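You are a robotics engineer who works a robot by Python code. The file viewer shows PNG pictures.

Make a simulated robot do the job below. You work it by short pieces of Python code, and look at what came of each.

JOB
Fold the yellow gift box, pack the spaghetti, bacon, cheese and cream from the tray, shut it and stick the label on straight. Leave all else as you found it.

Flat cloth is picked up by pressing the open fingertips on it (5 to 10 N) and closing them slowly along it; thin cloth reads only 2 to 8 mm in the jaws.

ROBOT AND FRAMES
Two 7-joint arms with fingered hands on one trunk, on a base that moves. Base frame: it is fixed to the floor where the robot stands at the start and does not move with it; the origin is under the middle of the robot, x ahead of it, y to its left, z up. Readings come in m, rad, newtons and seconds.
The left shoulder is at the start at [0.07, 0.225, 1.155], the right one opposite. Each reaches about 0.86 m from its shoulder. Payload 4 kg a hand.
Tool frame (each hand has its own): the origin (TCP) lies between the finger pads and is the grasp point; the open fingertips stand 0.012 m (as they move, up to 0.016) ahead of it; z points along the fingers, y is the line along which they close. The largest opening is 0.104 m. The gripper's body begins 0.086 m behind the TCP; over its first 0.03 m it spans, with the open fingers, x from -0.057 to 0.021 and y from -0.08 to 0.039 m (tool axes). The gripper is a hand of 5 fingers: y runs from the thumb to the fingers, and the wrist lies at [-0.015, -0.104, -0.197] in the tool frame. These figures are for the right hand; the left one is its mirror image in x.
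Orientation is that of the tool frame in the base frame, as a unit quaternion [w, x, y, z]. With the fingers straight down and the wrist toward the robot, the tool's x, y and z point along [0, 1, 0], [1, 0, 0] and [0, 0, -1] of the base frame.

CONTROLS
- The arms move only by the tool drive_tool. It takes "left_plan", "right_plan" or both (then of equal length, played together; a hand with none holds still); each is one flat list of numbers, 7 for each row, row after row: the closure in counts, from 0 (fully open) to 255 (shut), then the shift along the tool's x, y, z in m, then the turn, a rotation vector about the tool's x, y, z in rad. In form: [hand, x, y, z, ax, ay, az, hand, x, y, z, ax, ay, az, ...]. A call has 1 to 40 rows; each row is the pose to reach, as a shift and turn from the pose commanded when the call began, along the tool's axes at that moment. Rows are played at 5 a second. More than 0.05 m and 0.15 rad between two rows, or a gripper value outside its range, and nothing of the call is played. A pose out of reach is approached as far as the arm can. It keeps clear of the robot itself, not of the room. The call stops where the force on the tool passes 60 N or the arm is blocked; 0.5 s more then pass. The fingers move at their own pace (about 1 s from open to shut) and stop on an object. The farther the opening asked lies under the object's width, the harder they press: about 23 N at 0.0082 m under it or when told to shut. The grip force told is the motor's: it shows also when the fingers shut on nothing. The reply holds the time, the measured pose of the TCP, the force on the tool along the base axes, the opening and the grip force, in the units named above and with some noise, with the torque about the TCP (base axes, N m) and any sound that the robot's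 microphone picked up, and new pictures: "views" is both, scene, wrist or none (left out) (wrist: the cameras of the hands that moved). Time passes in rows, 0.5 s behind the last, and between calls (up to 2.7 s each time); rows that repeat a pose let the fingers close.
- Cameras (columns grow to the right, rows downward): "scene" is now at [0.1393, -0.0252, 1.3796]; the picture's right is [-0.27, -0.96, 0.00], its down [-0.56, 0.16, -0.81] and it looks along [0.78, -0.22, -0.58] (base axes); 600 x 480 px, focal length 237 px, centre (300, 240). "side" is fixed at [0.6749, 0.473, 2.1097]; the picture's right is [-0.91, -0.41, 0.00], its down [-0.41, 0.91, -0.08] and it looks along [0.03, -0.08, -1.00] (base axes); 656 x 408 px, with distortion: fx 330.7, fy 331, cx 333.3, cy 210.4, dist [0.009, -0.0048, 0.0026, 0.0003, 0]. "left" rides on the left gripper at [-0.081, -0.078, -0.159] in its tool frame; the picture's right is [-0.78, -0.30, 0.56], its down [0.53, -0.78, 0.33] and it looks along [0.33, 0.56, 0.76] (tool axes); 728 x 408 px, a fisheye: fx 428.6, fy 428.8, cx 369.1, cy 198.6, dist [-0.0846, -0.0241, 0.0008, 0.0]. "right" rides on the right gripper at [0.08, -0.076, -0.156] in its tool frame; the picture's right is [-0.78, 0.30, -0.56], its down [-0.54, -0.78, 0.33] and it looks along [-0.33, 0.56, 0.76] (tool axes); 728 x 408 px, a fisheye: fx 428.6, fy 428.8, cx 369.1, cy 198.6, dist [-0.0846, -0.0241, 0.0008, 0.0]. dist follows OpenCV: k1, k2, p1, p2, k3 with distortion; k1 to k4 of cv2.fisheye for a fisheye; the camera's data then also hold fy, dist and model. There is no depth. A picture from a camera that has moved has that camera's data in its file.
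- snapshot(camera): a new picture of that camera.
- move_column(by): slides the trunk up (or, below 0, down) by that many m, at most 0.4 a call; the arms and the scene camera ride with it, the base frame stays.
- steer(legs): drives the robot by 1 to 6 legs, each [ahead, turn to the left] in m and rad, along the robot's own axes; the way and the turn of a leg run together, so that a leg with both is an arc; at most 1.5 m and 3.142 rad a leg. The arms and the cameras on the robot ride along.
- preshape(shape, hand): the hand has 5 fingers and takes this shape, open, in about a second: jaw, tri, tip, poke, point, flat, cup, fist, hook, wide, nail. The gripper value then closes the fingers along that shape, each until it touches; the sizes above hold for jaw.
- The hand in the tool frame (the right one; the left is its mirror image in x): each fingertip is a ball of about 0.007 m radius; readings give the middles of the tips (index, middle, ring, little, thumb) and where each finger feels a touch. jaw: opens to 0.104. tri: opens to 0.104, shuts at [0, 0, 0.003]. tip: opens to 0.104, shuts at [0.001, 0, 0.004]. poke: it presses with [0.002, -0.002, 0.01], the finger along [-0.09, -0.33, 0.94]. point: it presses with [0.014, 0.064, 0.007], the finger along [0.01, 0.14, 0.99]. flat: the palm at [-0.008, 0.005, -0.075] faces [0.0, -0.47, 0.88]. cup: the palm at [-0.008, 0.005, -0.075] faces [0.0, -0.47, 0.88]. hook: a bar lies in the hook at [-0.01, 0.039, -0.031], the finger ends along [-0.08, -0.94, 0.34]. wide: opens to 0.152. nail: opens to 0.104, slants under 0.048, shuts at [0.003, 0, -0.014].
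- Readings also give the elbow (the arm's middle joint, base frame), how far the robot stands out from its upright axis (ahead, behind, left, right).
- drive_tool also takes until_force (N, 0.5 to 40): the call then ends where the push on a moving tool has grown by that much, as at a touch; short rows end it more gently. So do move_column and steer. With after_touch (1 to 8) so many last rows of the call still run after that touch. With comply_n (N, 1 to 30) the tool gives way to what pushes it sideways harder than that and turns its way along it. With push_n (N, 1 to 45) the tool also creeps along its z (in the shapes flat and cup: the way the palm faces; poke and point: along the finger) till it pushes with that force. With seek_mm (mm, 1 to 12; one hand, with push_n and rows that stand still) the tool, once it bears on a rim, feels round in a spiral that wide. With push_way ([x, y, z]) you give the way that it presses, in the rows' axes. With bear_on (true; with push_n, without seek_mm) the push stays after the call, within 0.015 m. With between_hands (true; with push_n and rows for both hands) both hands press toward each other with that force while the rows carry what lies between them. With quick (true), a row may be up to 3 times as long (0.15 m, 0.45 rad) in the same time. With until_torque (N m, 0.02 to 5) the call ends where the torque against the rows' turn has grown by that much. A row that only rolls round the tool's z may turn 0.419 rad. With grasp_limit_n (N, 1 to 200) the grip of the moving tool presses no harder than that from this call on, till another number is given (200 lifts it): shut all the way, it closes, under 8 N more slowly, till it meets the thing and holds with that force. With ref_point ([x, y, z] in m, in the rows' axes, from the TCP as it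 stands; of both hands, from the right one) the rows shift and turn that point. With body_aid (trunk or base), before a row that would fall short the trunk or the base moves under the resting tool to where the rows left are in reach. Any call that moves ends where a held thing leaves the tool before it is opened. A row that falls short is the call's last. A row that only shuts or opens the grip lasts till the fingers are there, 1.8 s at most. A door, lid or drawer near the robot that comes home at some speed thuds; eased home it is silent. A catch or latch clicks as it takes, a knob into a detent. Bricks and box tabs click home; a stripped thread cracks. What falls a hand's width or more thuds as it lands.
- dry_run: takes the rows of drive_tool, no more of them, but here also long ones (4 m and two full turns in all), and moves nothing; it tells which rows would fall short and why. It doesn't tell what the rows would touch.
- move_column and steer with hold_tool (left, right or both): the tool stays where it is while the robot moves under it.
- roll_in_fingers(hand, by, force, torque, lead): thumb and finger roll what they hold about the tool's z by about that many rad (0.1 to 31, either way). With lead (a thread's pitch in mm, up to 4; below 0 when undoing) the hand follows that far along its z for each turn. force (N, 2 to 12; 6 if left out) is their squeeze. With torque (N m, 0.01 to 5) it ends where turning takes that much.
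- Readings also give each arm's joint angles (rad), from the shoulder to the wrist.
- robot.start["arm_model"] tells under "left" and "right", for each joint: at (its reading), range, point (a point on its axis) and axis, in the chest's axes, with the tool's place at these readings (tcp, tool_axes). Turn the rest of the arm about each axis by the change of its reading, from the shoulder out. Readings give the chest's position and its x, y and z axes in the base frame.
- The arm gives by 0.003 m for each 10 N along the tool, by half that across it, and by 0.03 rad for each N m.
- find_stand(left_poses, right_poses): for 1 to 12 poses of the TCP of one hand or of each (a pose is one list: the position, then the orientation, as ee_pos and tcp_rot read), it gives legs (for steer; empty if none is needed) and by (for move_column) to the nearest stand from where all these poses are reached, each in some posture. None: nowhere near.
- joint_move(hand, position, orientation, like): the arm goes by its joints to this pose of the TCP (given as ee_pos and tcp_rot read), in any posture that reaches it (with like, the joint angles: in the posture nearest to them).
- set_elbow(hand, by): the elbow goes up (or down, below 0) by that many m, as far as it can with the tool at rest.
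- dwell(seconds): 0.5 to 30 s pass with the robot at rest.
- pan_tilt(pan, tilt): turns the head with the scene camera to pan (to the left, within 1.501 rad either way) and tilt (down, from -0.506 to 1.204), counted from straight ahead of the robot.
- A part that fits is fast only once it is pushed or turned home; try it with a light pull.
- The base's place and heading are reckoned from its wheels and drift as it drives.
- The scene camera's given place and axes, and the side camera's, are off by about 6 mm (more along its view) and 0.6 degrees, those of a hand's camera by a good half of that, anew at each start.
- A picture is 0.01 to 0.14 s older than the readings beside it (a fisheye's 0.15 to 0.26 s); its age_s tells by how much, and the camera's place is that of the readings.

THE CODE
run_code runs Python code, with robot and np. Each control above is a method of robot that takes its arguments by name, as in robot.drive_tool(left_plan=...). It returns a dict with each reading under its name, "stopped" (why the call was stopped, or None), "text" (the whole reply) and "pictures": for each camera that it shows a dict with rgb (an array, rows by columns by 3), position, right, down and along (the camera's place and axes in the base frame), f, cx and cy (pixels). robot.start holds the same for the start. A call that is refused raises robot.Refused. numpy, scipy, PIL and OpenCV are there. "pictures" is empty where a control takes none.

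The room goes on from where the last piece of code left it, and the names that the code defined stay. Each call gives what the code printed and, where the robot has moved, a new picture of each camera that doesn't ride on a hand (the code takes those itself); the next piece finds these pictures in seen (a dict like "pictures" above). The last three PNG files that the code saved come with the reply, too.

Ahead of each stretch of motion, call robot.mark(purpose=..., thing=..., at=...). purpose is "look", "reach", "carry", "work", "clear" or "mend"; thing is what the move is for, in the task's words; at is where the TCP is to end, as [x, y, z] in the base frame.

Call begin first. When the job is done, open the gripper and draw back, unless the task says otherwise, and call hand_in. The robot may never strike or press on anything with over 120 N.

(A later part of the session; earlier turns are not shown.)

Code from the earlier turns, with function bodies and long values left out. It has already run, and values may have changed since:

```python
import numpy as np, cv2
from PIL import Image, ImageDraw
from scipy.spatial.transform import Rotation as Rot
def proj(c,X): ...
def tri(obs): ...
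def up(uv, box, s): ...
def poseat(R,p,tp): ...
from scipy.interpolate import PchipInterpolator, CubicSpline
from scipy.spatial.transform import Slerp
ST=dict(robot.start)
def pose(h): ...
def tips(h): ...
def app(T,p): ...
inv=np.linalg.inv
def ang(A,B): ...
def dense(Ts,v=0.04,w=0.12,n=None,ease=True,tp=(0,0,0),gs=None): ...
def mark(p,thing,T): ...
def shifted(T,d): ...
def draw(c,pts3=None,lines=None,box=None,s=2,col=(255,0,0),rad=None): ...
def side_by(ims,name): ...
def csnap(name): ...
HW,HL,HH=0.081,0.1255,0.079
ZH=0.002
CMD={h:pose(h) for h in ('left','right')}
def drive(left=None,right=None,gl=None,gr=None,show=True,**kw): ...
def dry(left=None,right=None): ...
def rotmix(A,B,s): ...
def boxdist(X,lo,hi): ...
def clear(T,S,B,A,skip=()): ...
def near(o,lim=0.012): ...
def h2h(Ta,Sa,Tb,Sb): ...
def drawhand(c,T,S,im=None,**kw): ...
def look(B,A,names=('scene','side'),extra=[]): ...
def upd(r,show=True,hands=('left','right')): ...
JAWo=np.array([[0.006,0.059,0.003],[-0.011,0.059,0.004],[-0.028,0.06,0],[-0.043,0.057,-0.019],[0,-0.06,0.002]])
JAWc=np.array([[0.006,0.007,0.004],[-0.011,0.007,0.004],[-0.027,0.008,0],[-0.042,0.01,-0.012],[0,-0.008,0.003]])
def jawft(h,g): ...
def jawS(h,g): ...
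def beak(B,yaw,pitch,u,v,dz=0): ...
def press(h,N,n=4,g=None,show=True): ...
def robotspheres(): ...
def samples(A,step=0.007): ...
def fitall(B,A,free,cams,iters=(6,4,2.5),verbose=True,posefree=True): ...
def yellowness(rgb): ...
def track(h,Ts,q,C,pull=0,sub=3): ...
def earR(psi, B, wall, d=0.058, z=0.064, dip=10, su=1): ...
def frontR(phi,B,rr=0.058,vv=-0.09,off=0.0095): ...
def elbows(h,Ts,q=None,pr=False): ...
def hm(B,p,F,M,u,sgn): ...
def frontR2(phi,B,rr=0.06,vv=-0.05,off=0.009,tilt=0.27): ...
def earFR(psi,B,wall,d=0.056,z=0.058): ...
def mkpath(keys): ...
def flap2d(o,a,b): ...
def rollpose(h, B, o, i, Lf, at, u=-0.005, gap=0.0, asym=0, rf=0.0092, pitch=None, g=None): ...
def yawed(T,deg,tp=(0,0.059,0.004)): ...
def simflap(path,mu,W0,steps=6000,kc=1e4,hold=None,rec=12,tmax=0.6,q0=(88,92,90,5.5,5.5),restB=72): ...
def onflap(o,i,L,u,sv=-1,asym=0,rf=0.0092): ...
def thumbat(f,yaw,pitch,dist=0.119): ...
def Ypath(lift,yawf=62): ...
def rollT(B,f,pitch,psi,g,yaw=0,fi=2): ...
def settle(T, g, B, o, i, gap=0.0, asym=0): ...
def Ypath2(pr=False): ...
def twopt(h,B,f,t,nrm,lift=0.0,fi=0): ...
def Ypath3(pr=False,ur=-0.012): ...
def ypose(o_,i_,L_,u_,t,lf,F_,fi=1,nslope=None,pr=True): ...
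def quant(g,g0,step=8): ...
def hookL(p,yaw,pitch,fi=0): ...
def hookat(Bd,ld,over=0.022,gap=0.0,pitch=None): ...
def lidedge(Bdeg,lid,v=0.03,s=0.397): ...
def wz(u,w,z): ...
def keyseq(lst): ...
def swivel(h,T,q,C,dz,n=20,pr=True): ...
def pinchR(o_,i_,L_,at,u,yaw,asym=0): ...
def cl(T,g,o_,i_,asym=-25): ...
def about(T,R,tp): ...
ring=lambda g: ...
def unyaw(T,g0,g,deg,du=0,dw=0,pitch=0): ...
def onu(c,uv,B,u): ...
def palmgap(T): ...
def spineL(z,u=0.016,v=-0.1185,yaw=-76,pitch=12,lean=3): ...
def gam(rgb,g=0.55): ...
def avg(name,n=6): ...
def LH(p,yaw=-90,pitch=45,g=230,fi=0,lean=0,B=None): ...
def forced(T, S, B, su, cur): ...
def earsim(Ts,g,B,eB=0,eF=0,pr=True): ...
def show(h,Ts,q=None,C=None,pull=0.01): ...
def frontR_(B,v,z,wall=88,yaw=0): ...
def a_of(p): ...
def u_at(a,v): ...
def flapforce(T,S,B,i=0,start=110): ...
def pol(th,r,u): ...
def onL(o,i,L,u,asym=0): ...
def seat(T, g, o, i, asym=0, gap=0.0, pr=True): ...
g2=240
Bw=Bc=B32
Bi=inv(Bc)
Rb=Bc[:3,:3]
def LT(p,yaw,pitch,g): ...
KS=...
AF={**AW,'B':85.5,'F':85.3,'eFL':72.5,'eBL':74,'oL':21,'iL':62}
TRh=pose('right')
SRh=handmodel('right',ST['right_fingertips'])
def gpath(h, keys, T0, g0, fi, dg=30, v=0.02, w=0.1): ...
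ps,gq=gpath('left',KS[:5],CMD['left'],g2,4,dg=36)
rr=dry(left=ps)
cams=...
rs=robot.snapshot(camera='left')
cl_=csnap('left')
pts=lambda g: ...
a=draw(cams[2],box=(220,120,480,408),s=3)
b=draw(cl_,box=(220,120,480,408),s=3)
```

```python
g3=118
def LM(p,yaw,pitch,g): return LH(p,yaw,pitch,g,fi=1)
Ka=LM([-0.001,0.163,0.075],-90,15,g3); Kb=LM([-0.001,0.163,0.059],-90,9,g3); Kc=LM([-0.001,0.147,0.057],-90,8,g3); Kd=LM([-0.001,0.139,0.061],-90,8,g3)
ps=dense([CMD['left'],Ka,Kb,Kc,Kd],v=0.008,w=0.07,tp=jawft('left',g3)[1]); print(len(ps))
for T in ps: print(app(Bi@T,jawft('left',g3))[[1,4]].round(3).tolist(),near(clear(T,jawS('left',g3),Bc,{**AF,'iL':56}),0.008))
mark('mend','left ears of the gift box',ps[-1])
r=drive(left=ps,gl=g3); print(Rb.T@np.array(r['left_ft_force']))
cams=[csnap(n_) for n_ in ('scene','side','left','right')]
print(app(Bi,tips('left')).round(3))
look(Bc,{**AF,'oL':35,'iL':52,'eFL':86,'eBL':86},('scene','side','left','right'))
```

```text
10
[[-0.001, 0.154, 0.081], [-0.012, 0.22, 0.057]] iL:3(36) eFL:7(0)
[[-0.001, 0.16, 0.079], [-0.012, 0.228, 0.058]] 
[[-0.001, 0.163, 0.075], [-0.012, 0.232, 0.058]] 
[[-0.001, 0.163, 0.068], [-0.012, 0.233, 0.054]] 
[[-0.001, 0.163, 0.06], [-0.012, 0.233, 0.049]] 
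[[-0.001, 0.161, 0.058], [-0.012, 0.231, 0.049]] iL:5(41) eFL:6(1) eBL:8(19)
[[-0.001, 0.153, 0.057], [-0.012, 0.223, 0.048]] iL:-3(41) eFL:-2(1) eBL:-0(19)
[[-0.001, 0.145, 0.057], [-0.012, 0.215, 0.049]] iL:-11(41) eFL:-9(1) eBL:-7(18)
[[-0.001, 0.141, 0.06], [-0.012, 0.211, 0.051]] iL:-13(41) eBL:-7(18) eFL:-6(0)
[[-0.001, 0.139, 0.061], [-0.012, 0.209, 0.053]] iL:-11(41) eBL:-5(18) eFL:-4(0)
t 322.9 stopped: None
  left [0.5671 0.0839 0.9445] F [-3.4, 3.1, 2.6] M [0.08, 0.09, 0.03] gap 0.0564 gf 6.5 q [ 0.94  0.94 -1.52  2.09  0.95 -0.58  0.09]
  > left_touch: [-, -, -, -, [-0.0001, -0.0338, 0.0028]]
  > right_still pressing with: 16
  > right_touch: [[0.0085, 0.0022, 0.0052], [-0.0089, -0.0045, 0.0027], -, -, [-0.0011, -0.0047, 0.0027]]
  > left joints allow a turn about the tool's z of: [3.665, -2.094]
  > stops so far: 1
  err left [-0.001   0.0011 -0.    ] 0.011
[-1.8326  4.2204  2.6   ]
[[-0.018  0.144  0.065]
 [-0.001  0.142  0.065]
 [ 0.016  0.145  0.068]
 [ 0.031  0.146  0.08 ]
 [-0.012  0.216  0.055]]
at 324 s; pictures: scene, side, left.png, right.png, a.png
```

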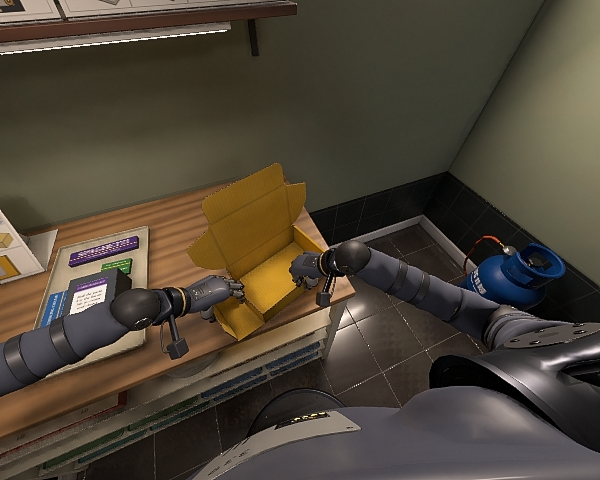

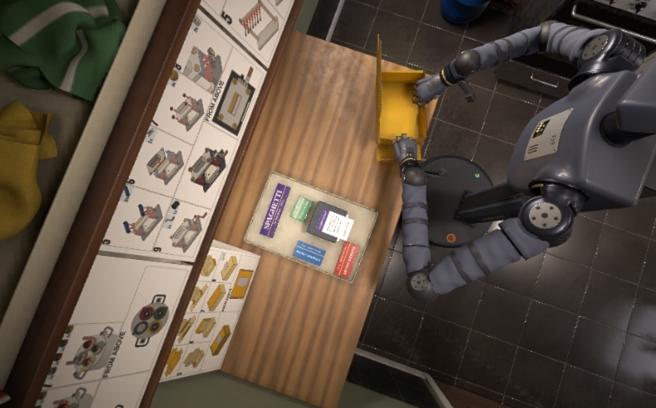

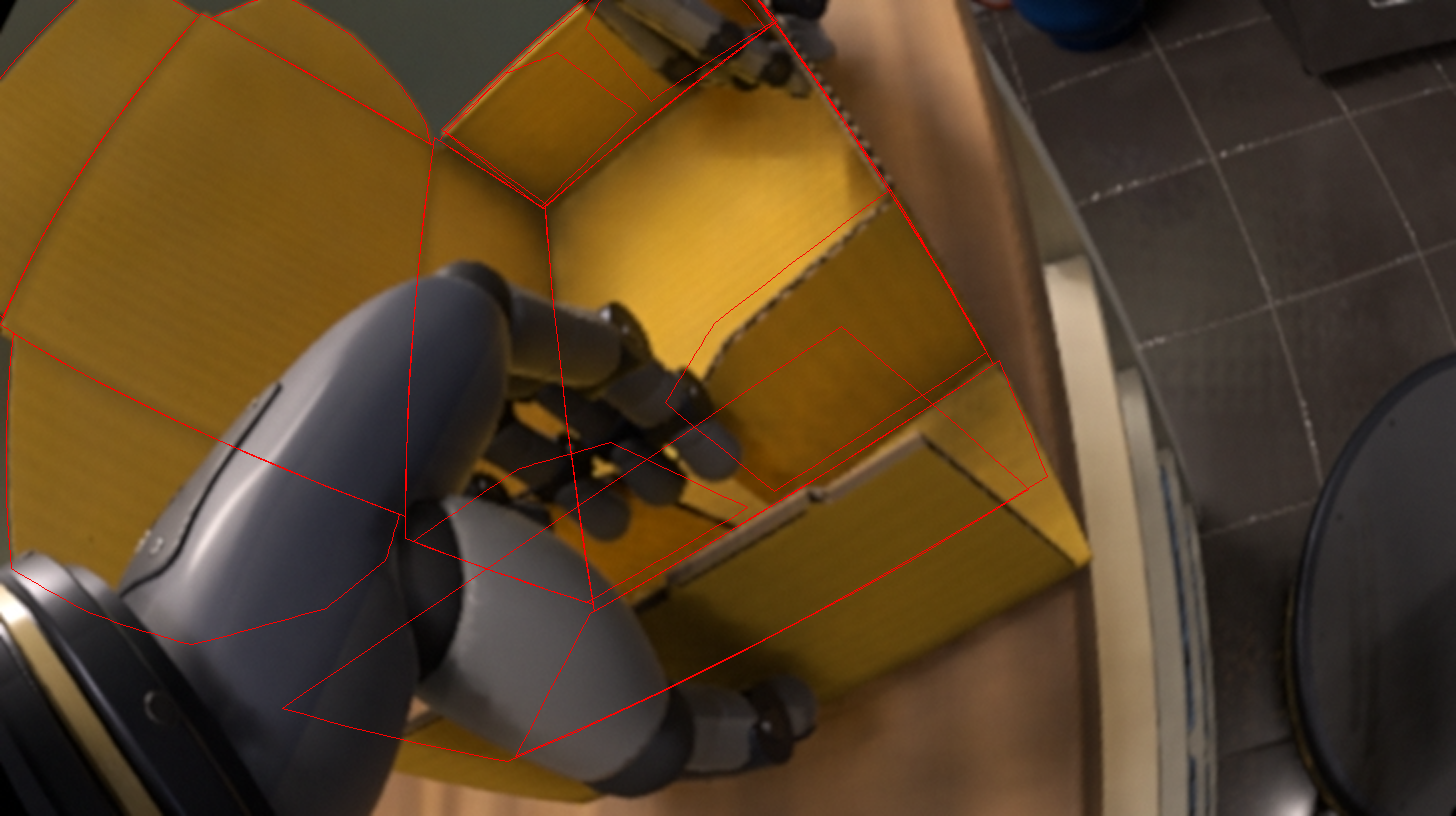

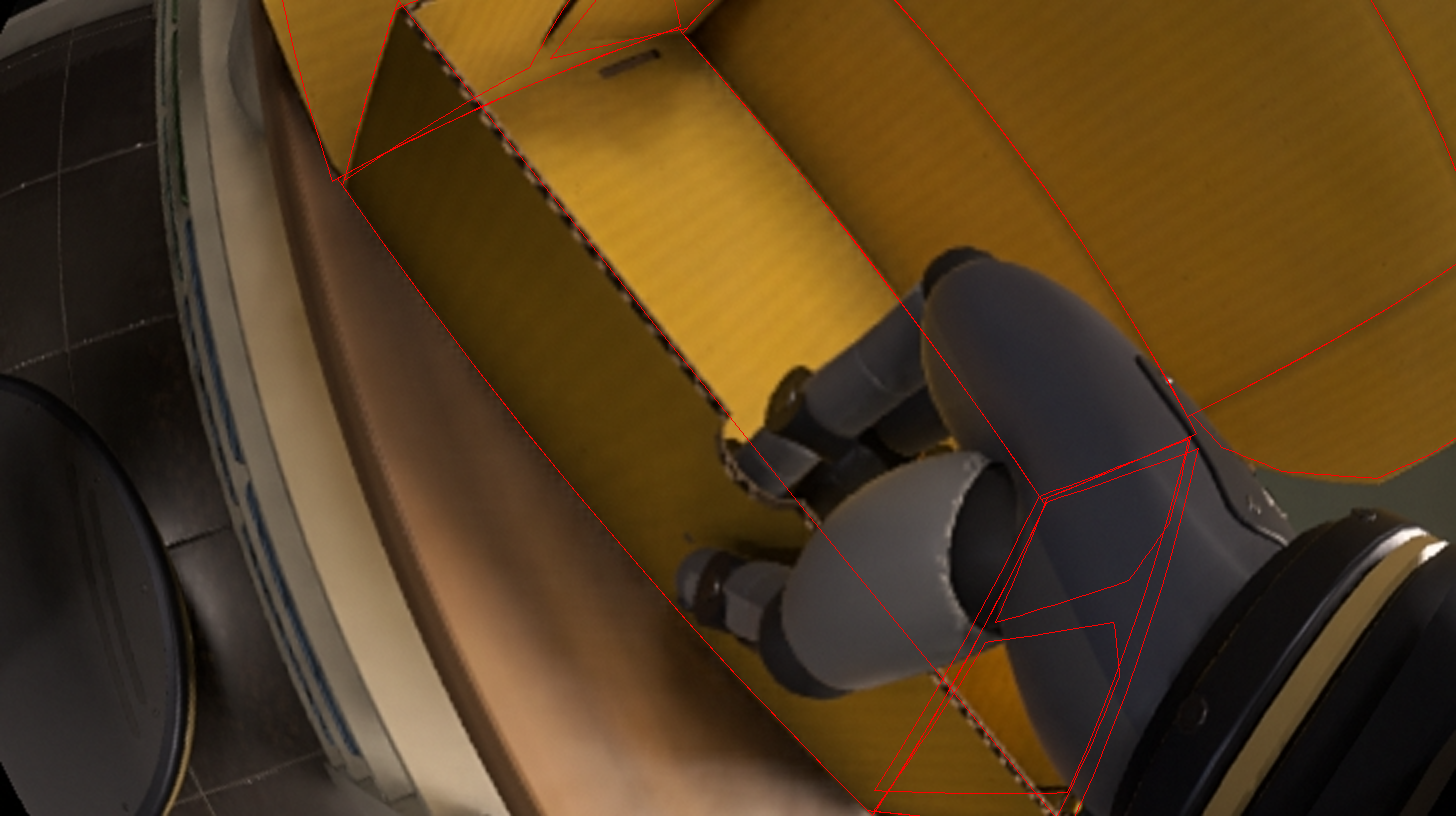

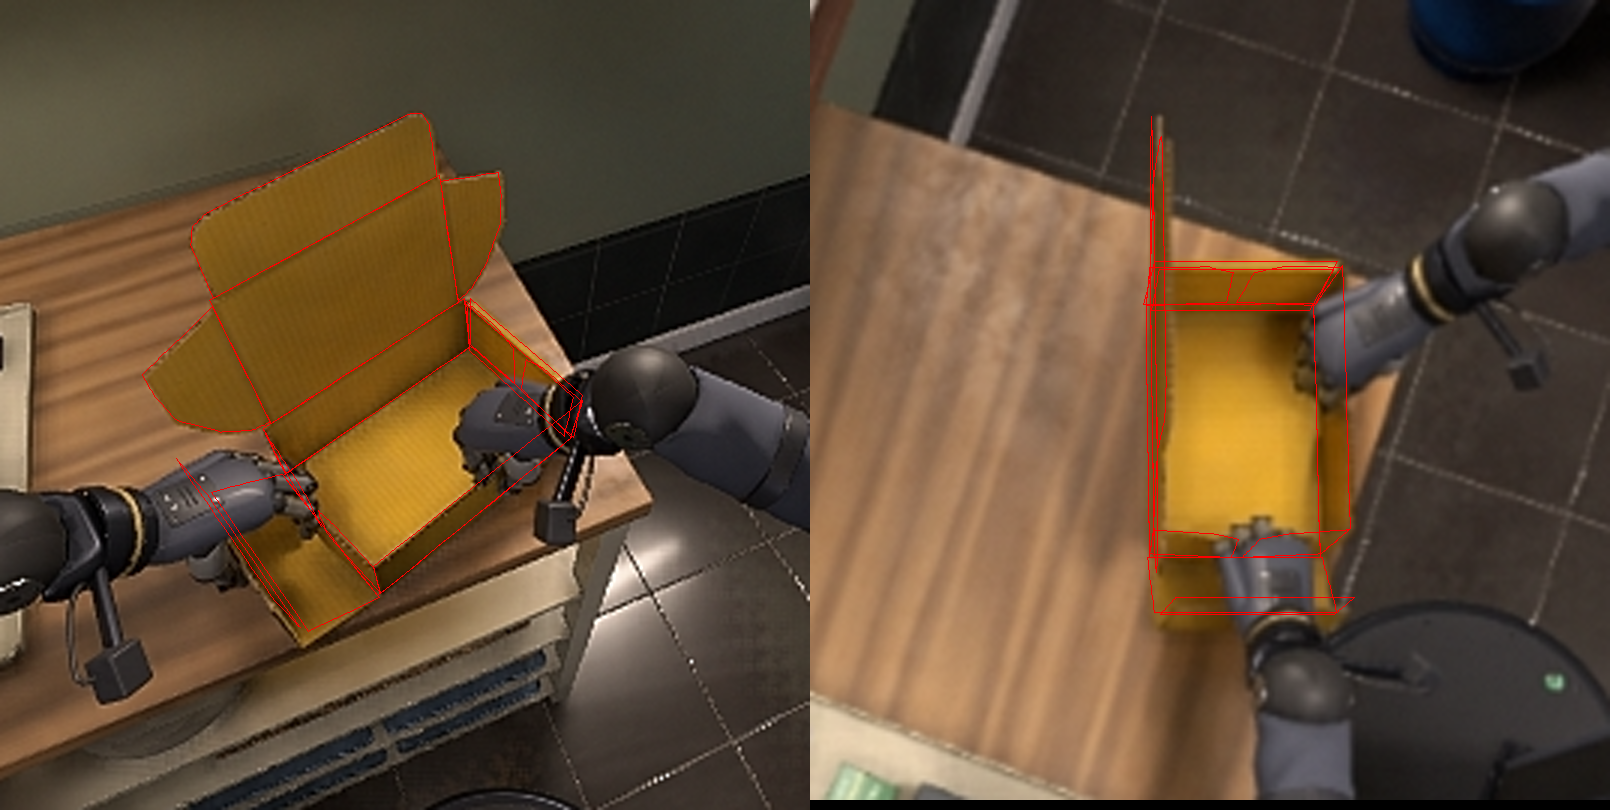

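```python
Ke=LM([-0.001,0.136,0.056],-90,0,g3); Kf=LM([-0.001,0.131,0.056],-90,-10,g3)
ps=dense([CMD['left'],Ke,Kf],v=0.006,w=0.06,tp=jawft('left',g3)[1]); print(len(ps))
for T in ps: print(app(Bi@T,jawft('left',g3))[[1,4]].round(3).tolist(),near(clear(T,jawS('left',g3),Bc,{**AF,'iL':56},skip=('iL','eFL','eBL')),0.012),'%.2f'%h2h(T,jawS('left',g3),TRh,SRh))
r=drive(left=ps,gl=g3); print(Rb.T@np.array(r['left_ft_force']))
cams=[csnap(n_) for n_ in ('scene','side','left','right')]
print(app(Bi,tips('left')).round(3))
look(Bc,{**AF,'oL':35,'iL':56,'eFL':86,'eBL':86},('scene','side','left','right'))
```

```text
8
[[-0.001, 0.139, 0.06], [-0.012, 0.209, 0.053]]  0.12
[[-0.001, 0.138, 0.058], [-0.012, 0.209, 0.054]]  0.11
[[-0.001, 0.137, 0.056], [-0.012, 0.207, 0.056]]  0.11
[[-0.001, 0.135, 0.056], [-0.012, 0.206, 0.059]]  0.11
[[-0.001, 0.134, 0.056], [-0.012, 0.205, 0.063]]  0.10
[[-0.001, 0.133, 0.056], [-0.012, 0.203, 0.066]]  0.10
[[-0.001, 0.131, 0.056], [-0.012, 0.201, 0.069]]  0.10
[[-0.001, 0.131, 0.056], [-0.012, 0.201, 0.07]]  0.10
t 326.0 stopped: None
  left [0.5723 0.0724 0.9522] F [-0.9, 1.2, 3.0] M [-0.11, -0.13, -0.04] gap 0.0548 gf 0.5 q [ 1.09  0.74 -1.54  2.03  1.03 -0.99  0.19]
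  > left_touch: [-, -, [0.0312, 0.0412, -0.0072], -, [0.0003, -0.0313, 0.0022]]
  > right_still pressing with: 16
  > right_touch: [[0.0062, 0.0021, 0.004], [-0.0093, -0.0048, 0.0035], -, -, [-0.0007, -0.0041, 0.0021]]
  > left joints allow a turn about the tool's z of: [3.316, -2.443]
  > stops so far: 1
  err left [-0.0002 -0.0007  0.0018] 0.012
[-0.3298  1.4633  3.    ]
[[-0.018  0.131  0.062]
 [-0.001  0.131  0.062]
 [ 0.015  0.136  0.067]
 [ 0.03   0.131  0.08 ]
 [-0.013  0.202  0.075]]
at 326 s; pictures: scene, side, left.png, right.png, a.png
```

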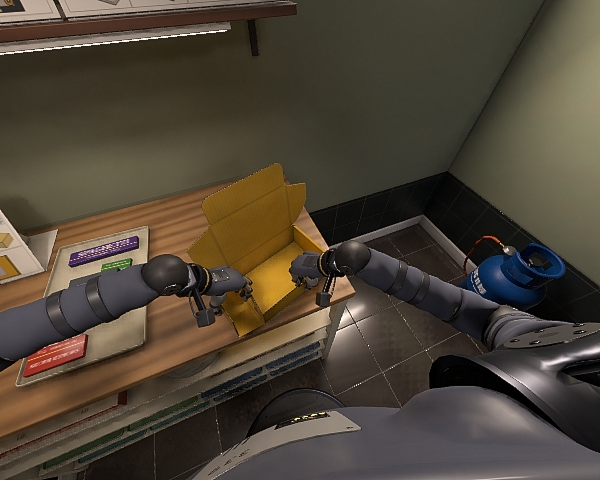

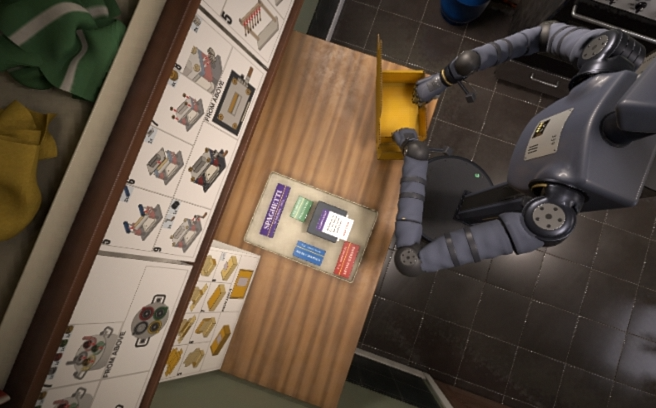

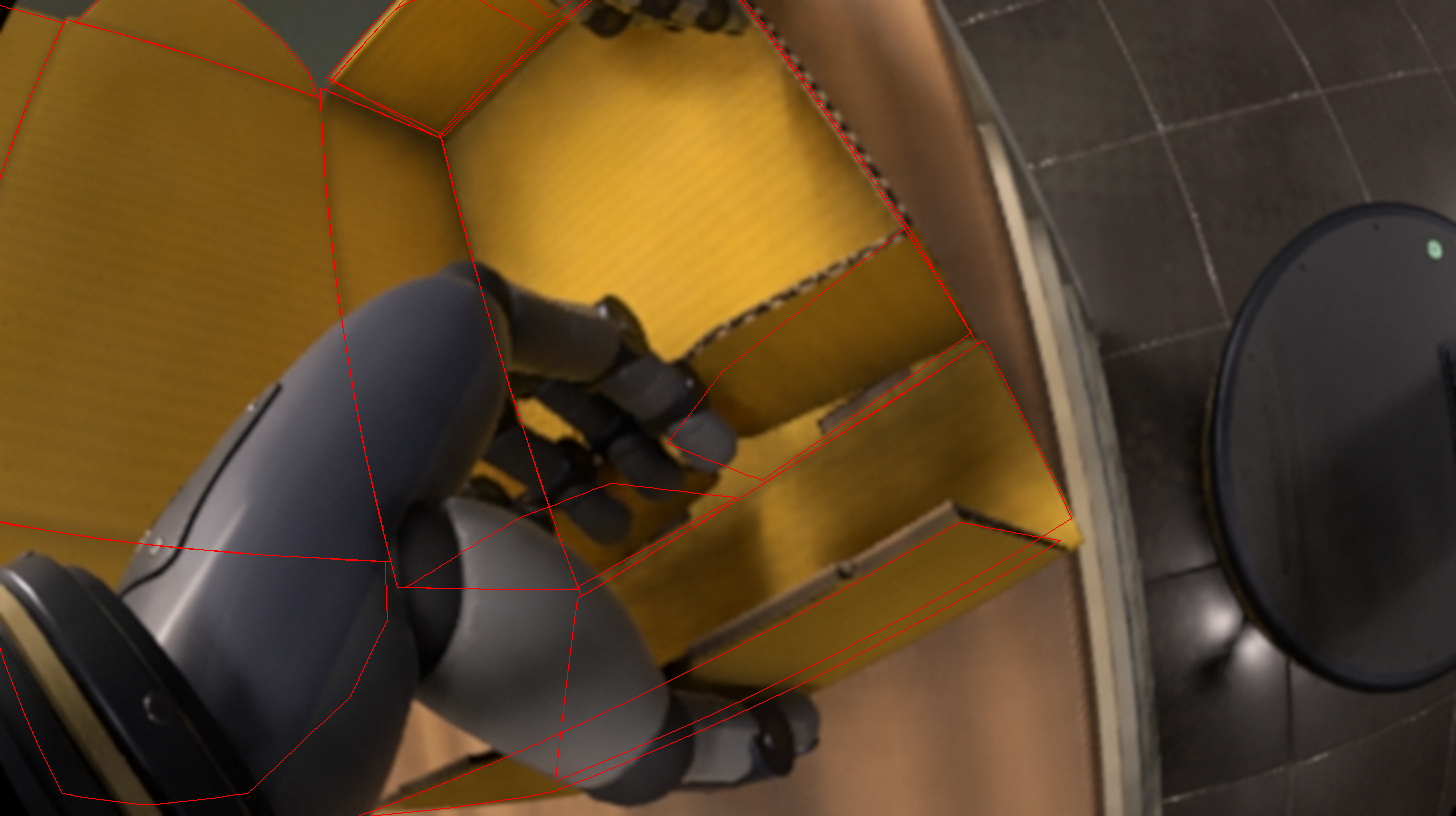

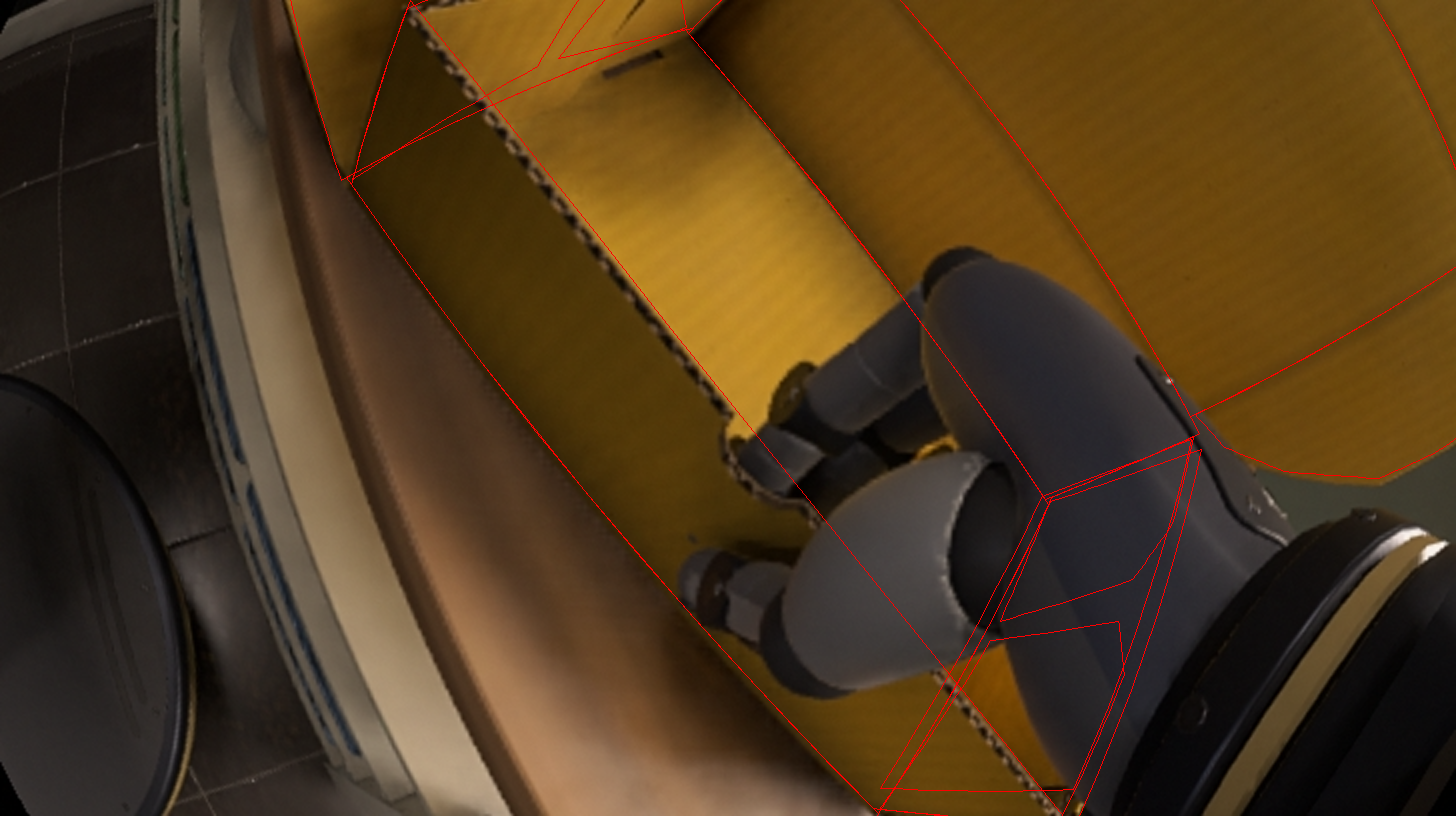

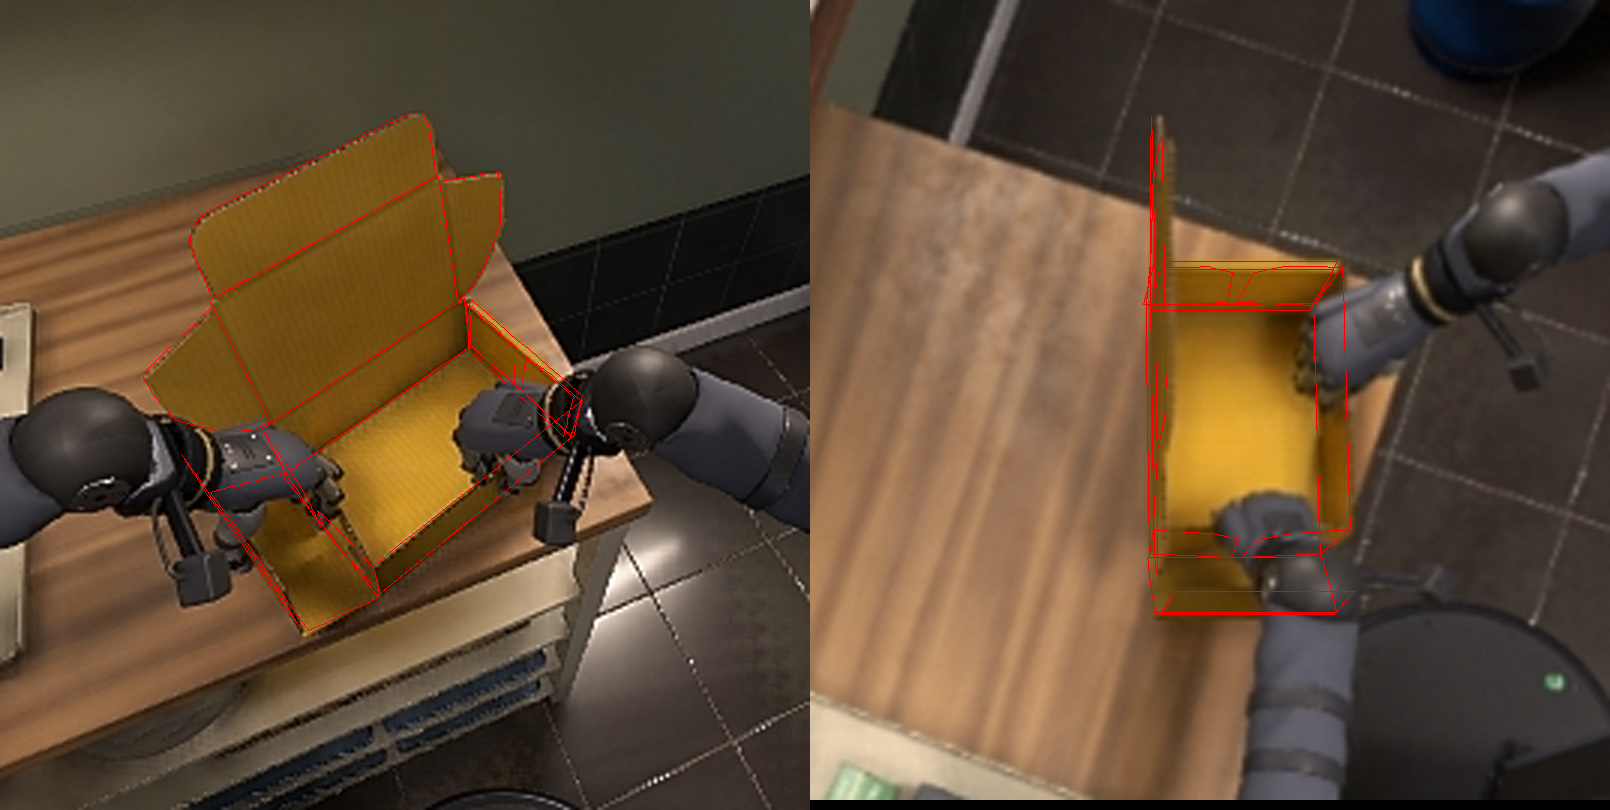

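```python
def jawft(h,g):
    s=g/255; f=JAWo*(1-s)+JAWc*s; f[:,2]+=0.0013*4*s*(1-s)
    return f*([-1,1,1] if h=='left' else 1)
print(jawft('left',118).round(4)); print(np.array(ST['left_fingertips']))
print(onL(32,58,0.024,-0.012)[0], app(Bi@CMD['left'],jawft('left',118)[4]))
CMD['left']=shifted(CMD['left'],[0,0,0.001])
KU=[(LT(onL(44,57,0.024,-0.012)[0],-90,-13,118),118),(LT(onL(54,52,0.021,-0.012)[0],-90,-2,90),90),(LT(onL(66,47,0.017,-0.012)[0],-90,22,50),50),(LT(onL(78,43,0.013,-0.012)[0],-90,48,40),40),(LT(onL(86,41,0.010,-0.012)[0],-90,68,40),40)]
for (T,g),(o_,i_) in zip(KU,[(44,57),(54,52),(66,47),(78,43),(86,41)]):
    print(g,app(Bi@T,jawft('left',g))[[1,4]].round(3).tolist(),near(clear(T,jawS('left',g),Bc,{**AF,'oL':o_,'iL':i_,'eFL':86,'eBL':86}),0.012),'h2h %.2f'%h2h(T,jawS('left',g),TRh,SRh))
ps,gq=gpath('left',KU[:3],CMD['left'],118,4,dg=20,v=0.009,w=0.09); print(len(ps),gq)
rr=dry(left=ps)
if 'every row' in rr['text']:
    mark('work','left side flap of the gift box',KU[-1][0])
    r=drive(left=ps,gl=gq); print(Rb.T@np.array(r['left_ft_force']))
    cams=[csnap(n_) for n_ in ('scene','side','left','right')]
    print(app(Bi,tips('left')).round(3))
    look(Bc,{**AF,'oL':66,'iL':47,'eFL':86,'eBL':86},('scene','side','left','right'))
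```

```text
[[-0.006   0.0349  0.0048]
 [ 0.011   0.0349  0.0053]
 [ 0.0275  0.0359  0.0013]
 [ 0.0425  0.0353 -0.0145]
 [-0.     -0.0359  0.0038]]
[[-0.0057  0.0333  0.0041]
 [ 0.0109  0.0339  0.004 ]
 [ 0.0274  0.0276  0.0003]
 [ 0.0429  0.0304 -0.0128]
 [-0.0004 -0.038   0.0031]]
[-0.012   0.2047  0.0743] [-0.012   0.2001  0.0725]
118 [[-0.001, 0.12, 0.072], [-0.012, 0.188, 0.089]] iL:-6(40) eFL:-1(0) eBL:2(18) h2h 0.08
90 [[-0.001, 0.094, 0.091], [-0.012, 0.176, 0.096]] iL:0(36) h2h 0.07
50 [[-0.001, 0.067, 0.136], [-0.012, 0.159, 0.1]] iL:0(36) h2h 0.06
40 [[-0.001, 0.072, 0.177], [-0.012, 0.142, 0.102]] iL:0(36) h2h 0.08
40 [[-0.001, 0.09, 0.196], [-0.012, 0.13, 0.101]] iL:1(36) h2h 0.10
10 [118, 118, 118, 102, 88, 77, 68, 60, 60, 50]
dry: every row is in reach
left fingertips at the last pose, as now bent (base frame): [[0.601, -0.005, 1.01], [0.617, 0.002, 1.01], [0.629, 0.015, 1.012], [0.642, 0.024, 1.024], [0.579, 0.058, 0.984]]
t 328.5 stopped: None
  left [0.5931 0.0285 1.0026] F [-1.1, 1.7, 1.8] M [0.09, 0.05, 0.01] gap 0.0851 gf 0.1 q [ 0.91  0.89 -1.41  2.09  0.94 -0.45  0.12]
  > left_touch: [-, -, -, -, [-0.0014, -0.0466, 0.0081]]
  > right_still pressing with: 16
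  > right_touch: [[0.0074, 0.0023, 0.0041], [-0.0096, -0.0052, 0.0029], -, -, [-0.0014, -0.0052, 0.0023]]
  > left joints allow a turn about the tool's z of: [0.175, -2.094]
  > stops so far: 1
  err left [0.0001 0.001  0.0001] 0.008
[-0.3075  2.0014  1.8   ]
[[-0.018  0.068  0.136]
 [-0.001  0.069  0.136]
 [ 0.017  0.069  0.141]
 [ 0.03   0.075  0.154]
 [-0.013  0.162  0.101]]
at 329 s; pictures: scene, side, left.png, right.png, a.png
```

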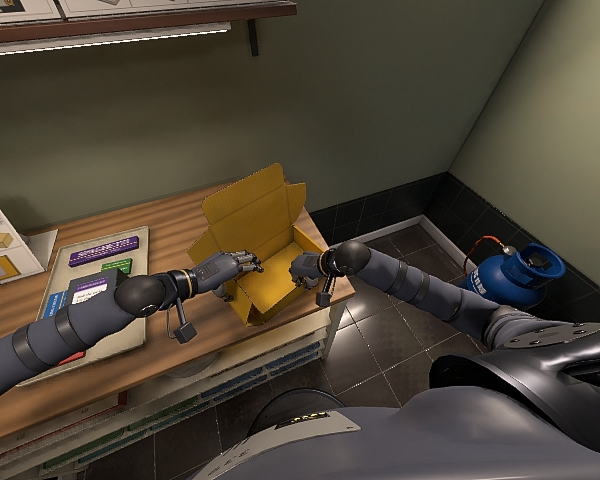

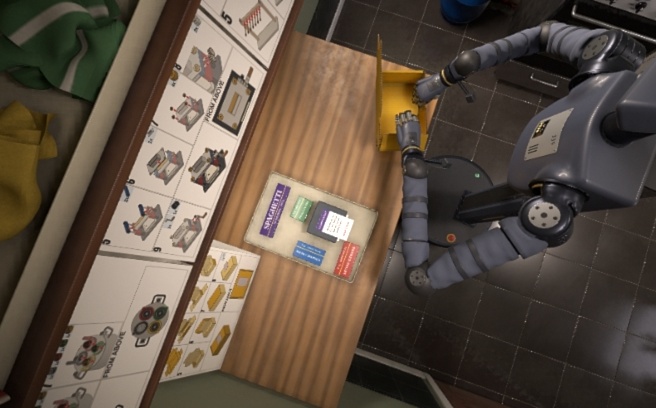

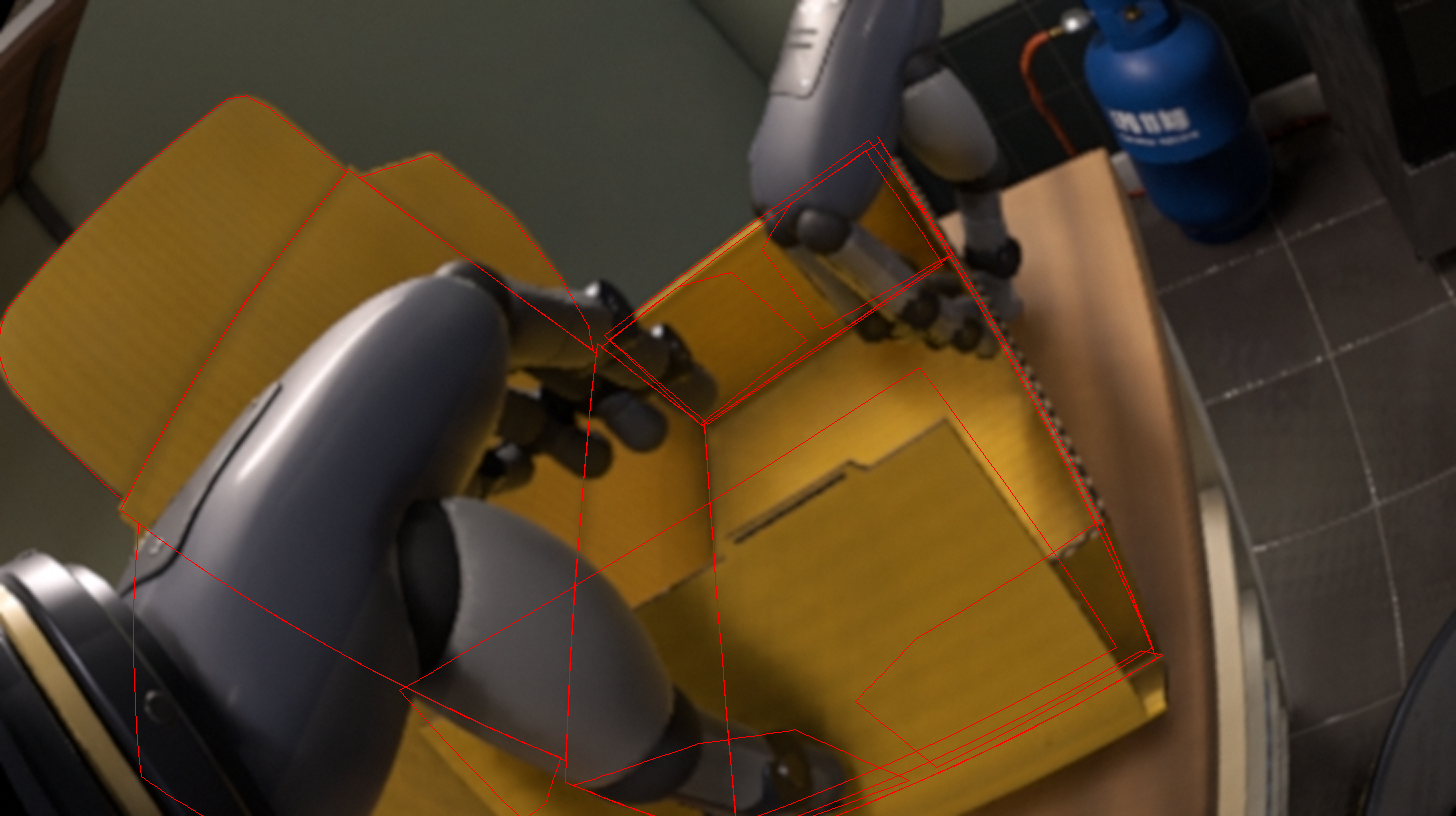

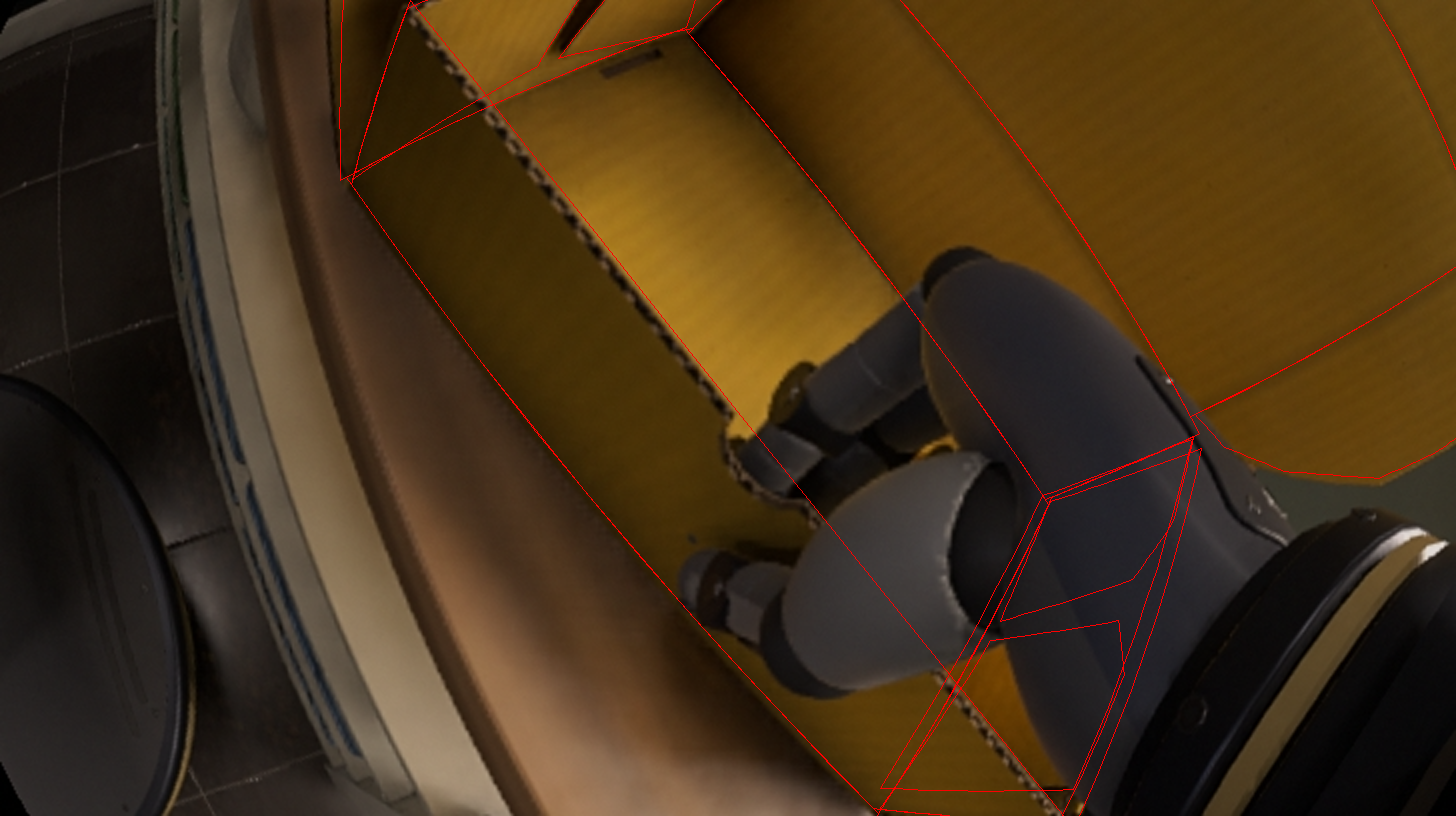

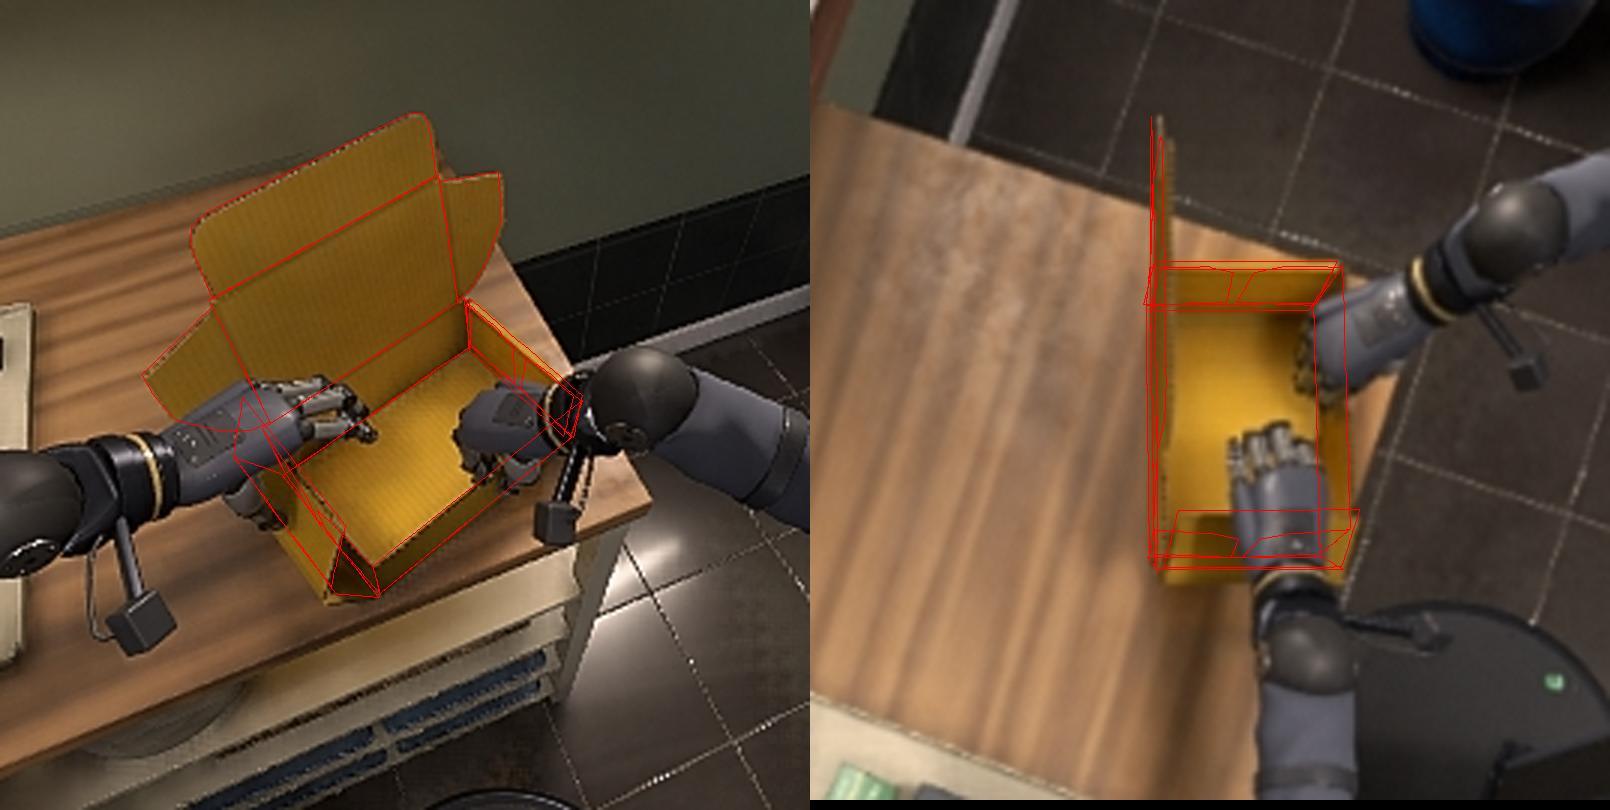

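```python
B34,A34=fitall(Bc,{**AF,'oL':58,'iL':58,'eFL':86,'eBL':86},['oL','iL','B','F','lid'],cams)
look(B34,A34,('left',))
Bw=Bc=B34; Bi=inv(Bc); Rb=Bc[:3,:3]
P,d,n=flap2d(A34['oL'],A34['iL']/2,A34['iL']/2); X=app(Bi,tips('left'))[4]; f=np.array([HL-X[1],X[2]-ZH])-P[2]; print('thumb L,h',f@d[2],-f@n[2])
print((pose('left')[:3,3]-CMD['left'][:3,3]).round(4))
```

```text
fit [ 0.6497 -0.0731 24.1193] {'oL': (55.9, 0.4), 'iL': (63.5, 2.0), 'B': (84.4, 0.4), 'F': (86.4, 0.2), 'lid': (-0.4, 0.6)} n [103, 118, 199, 43] med 0.53
thumb L,h 0.025828595987798787 0.0071135299005876075
[0.0001 0.001  0.0001]
at 329 s; pictures: left.png
```

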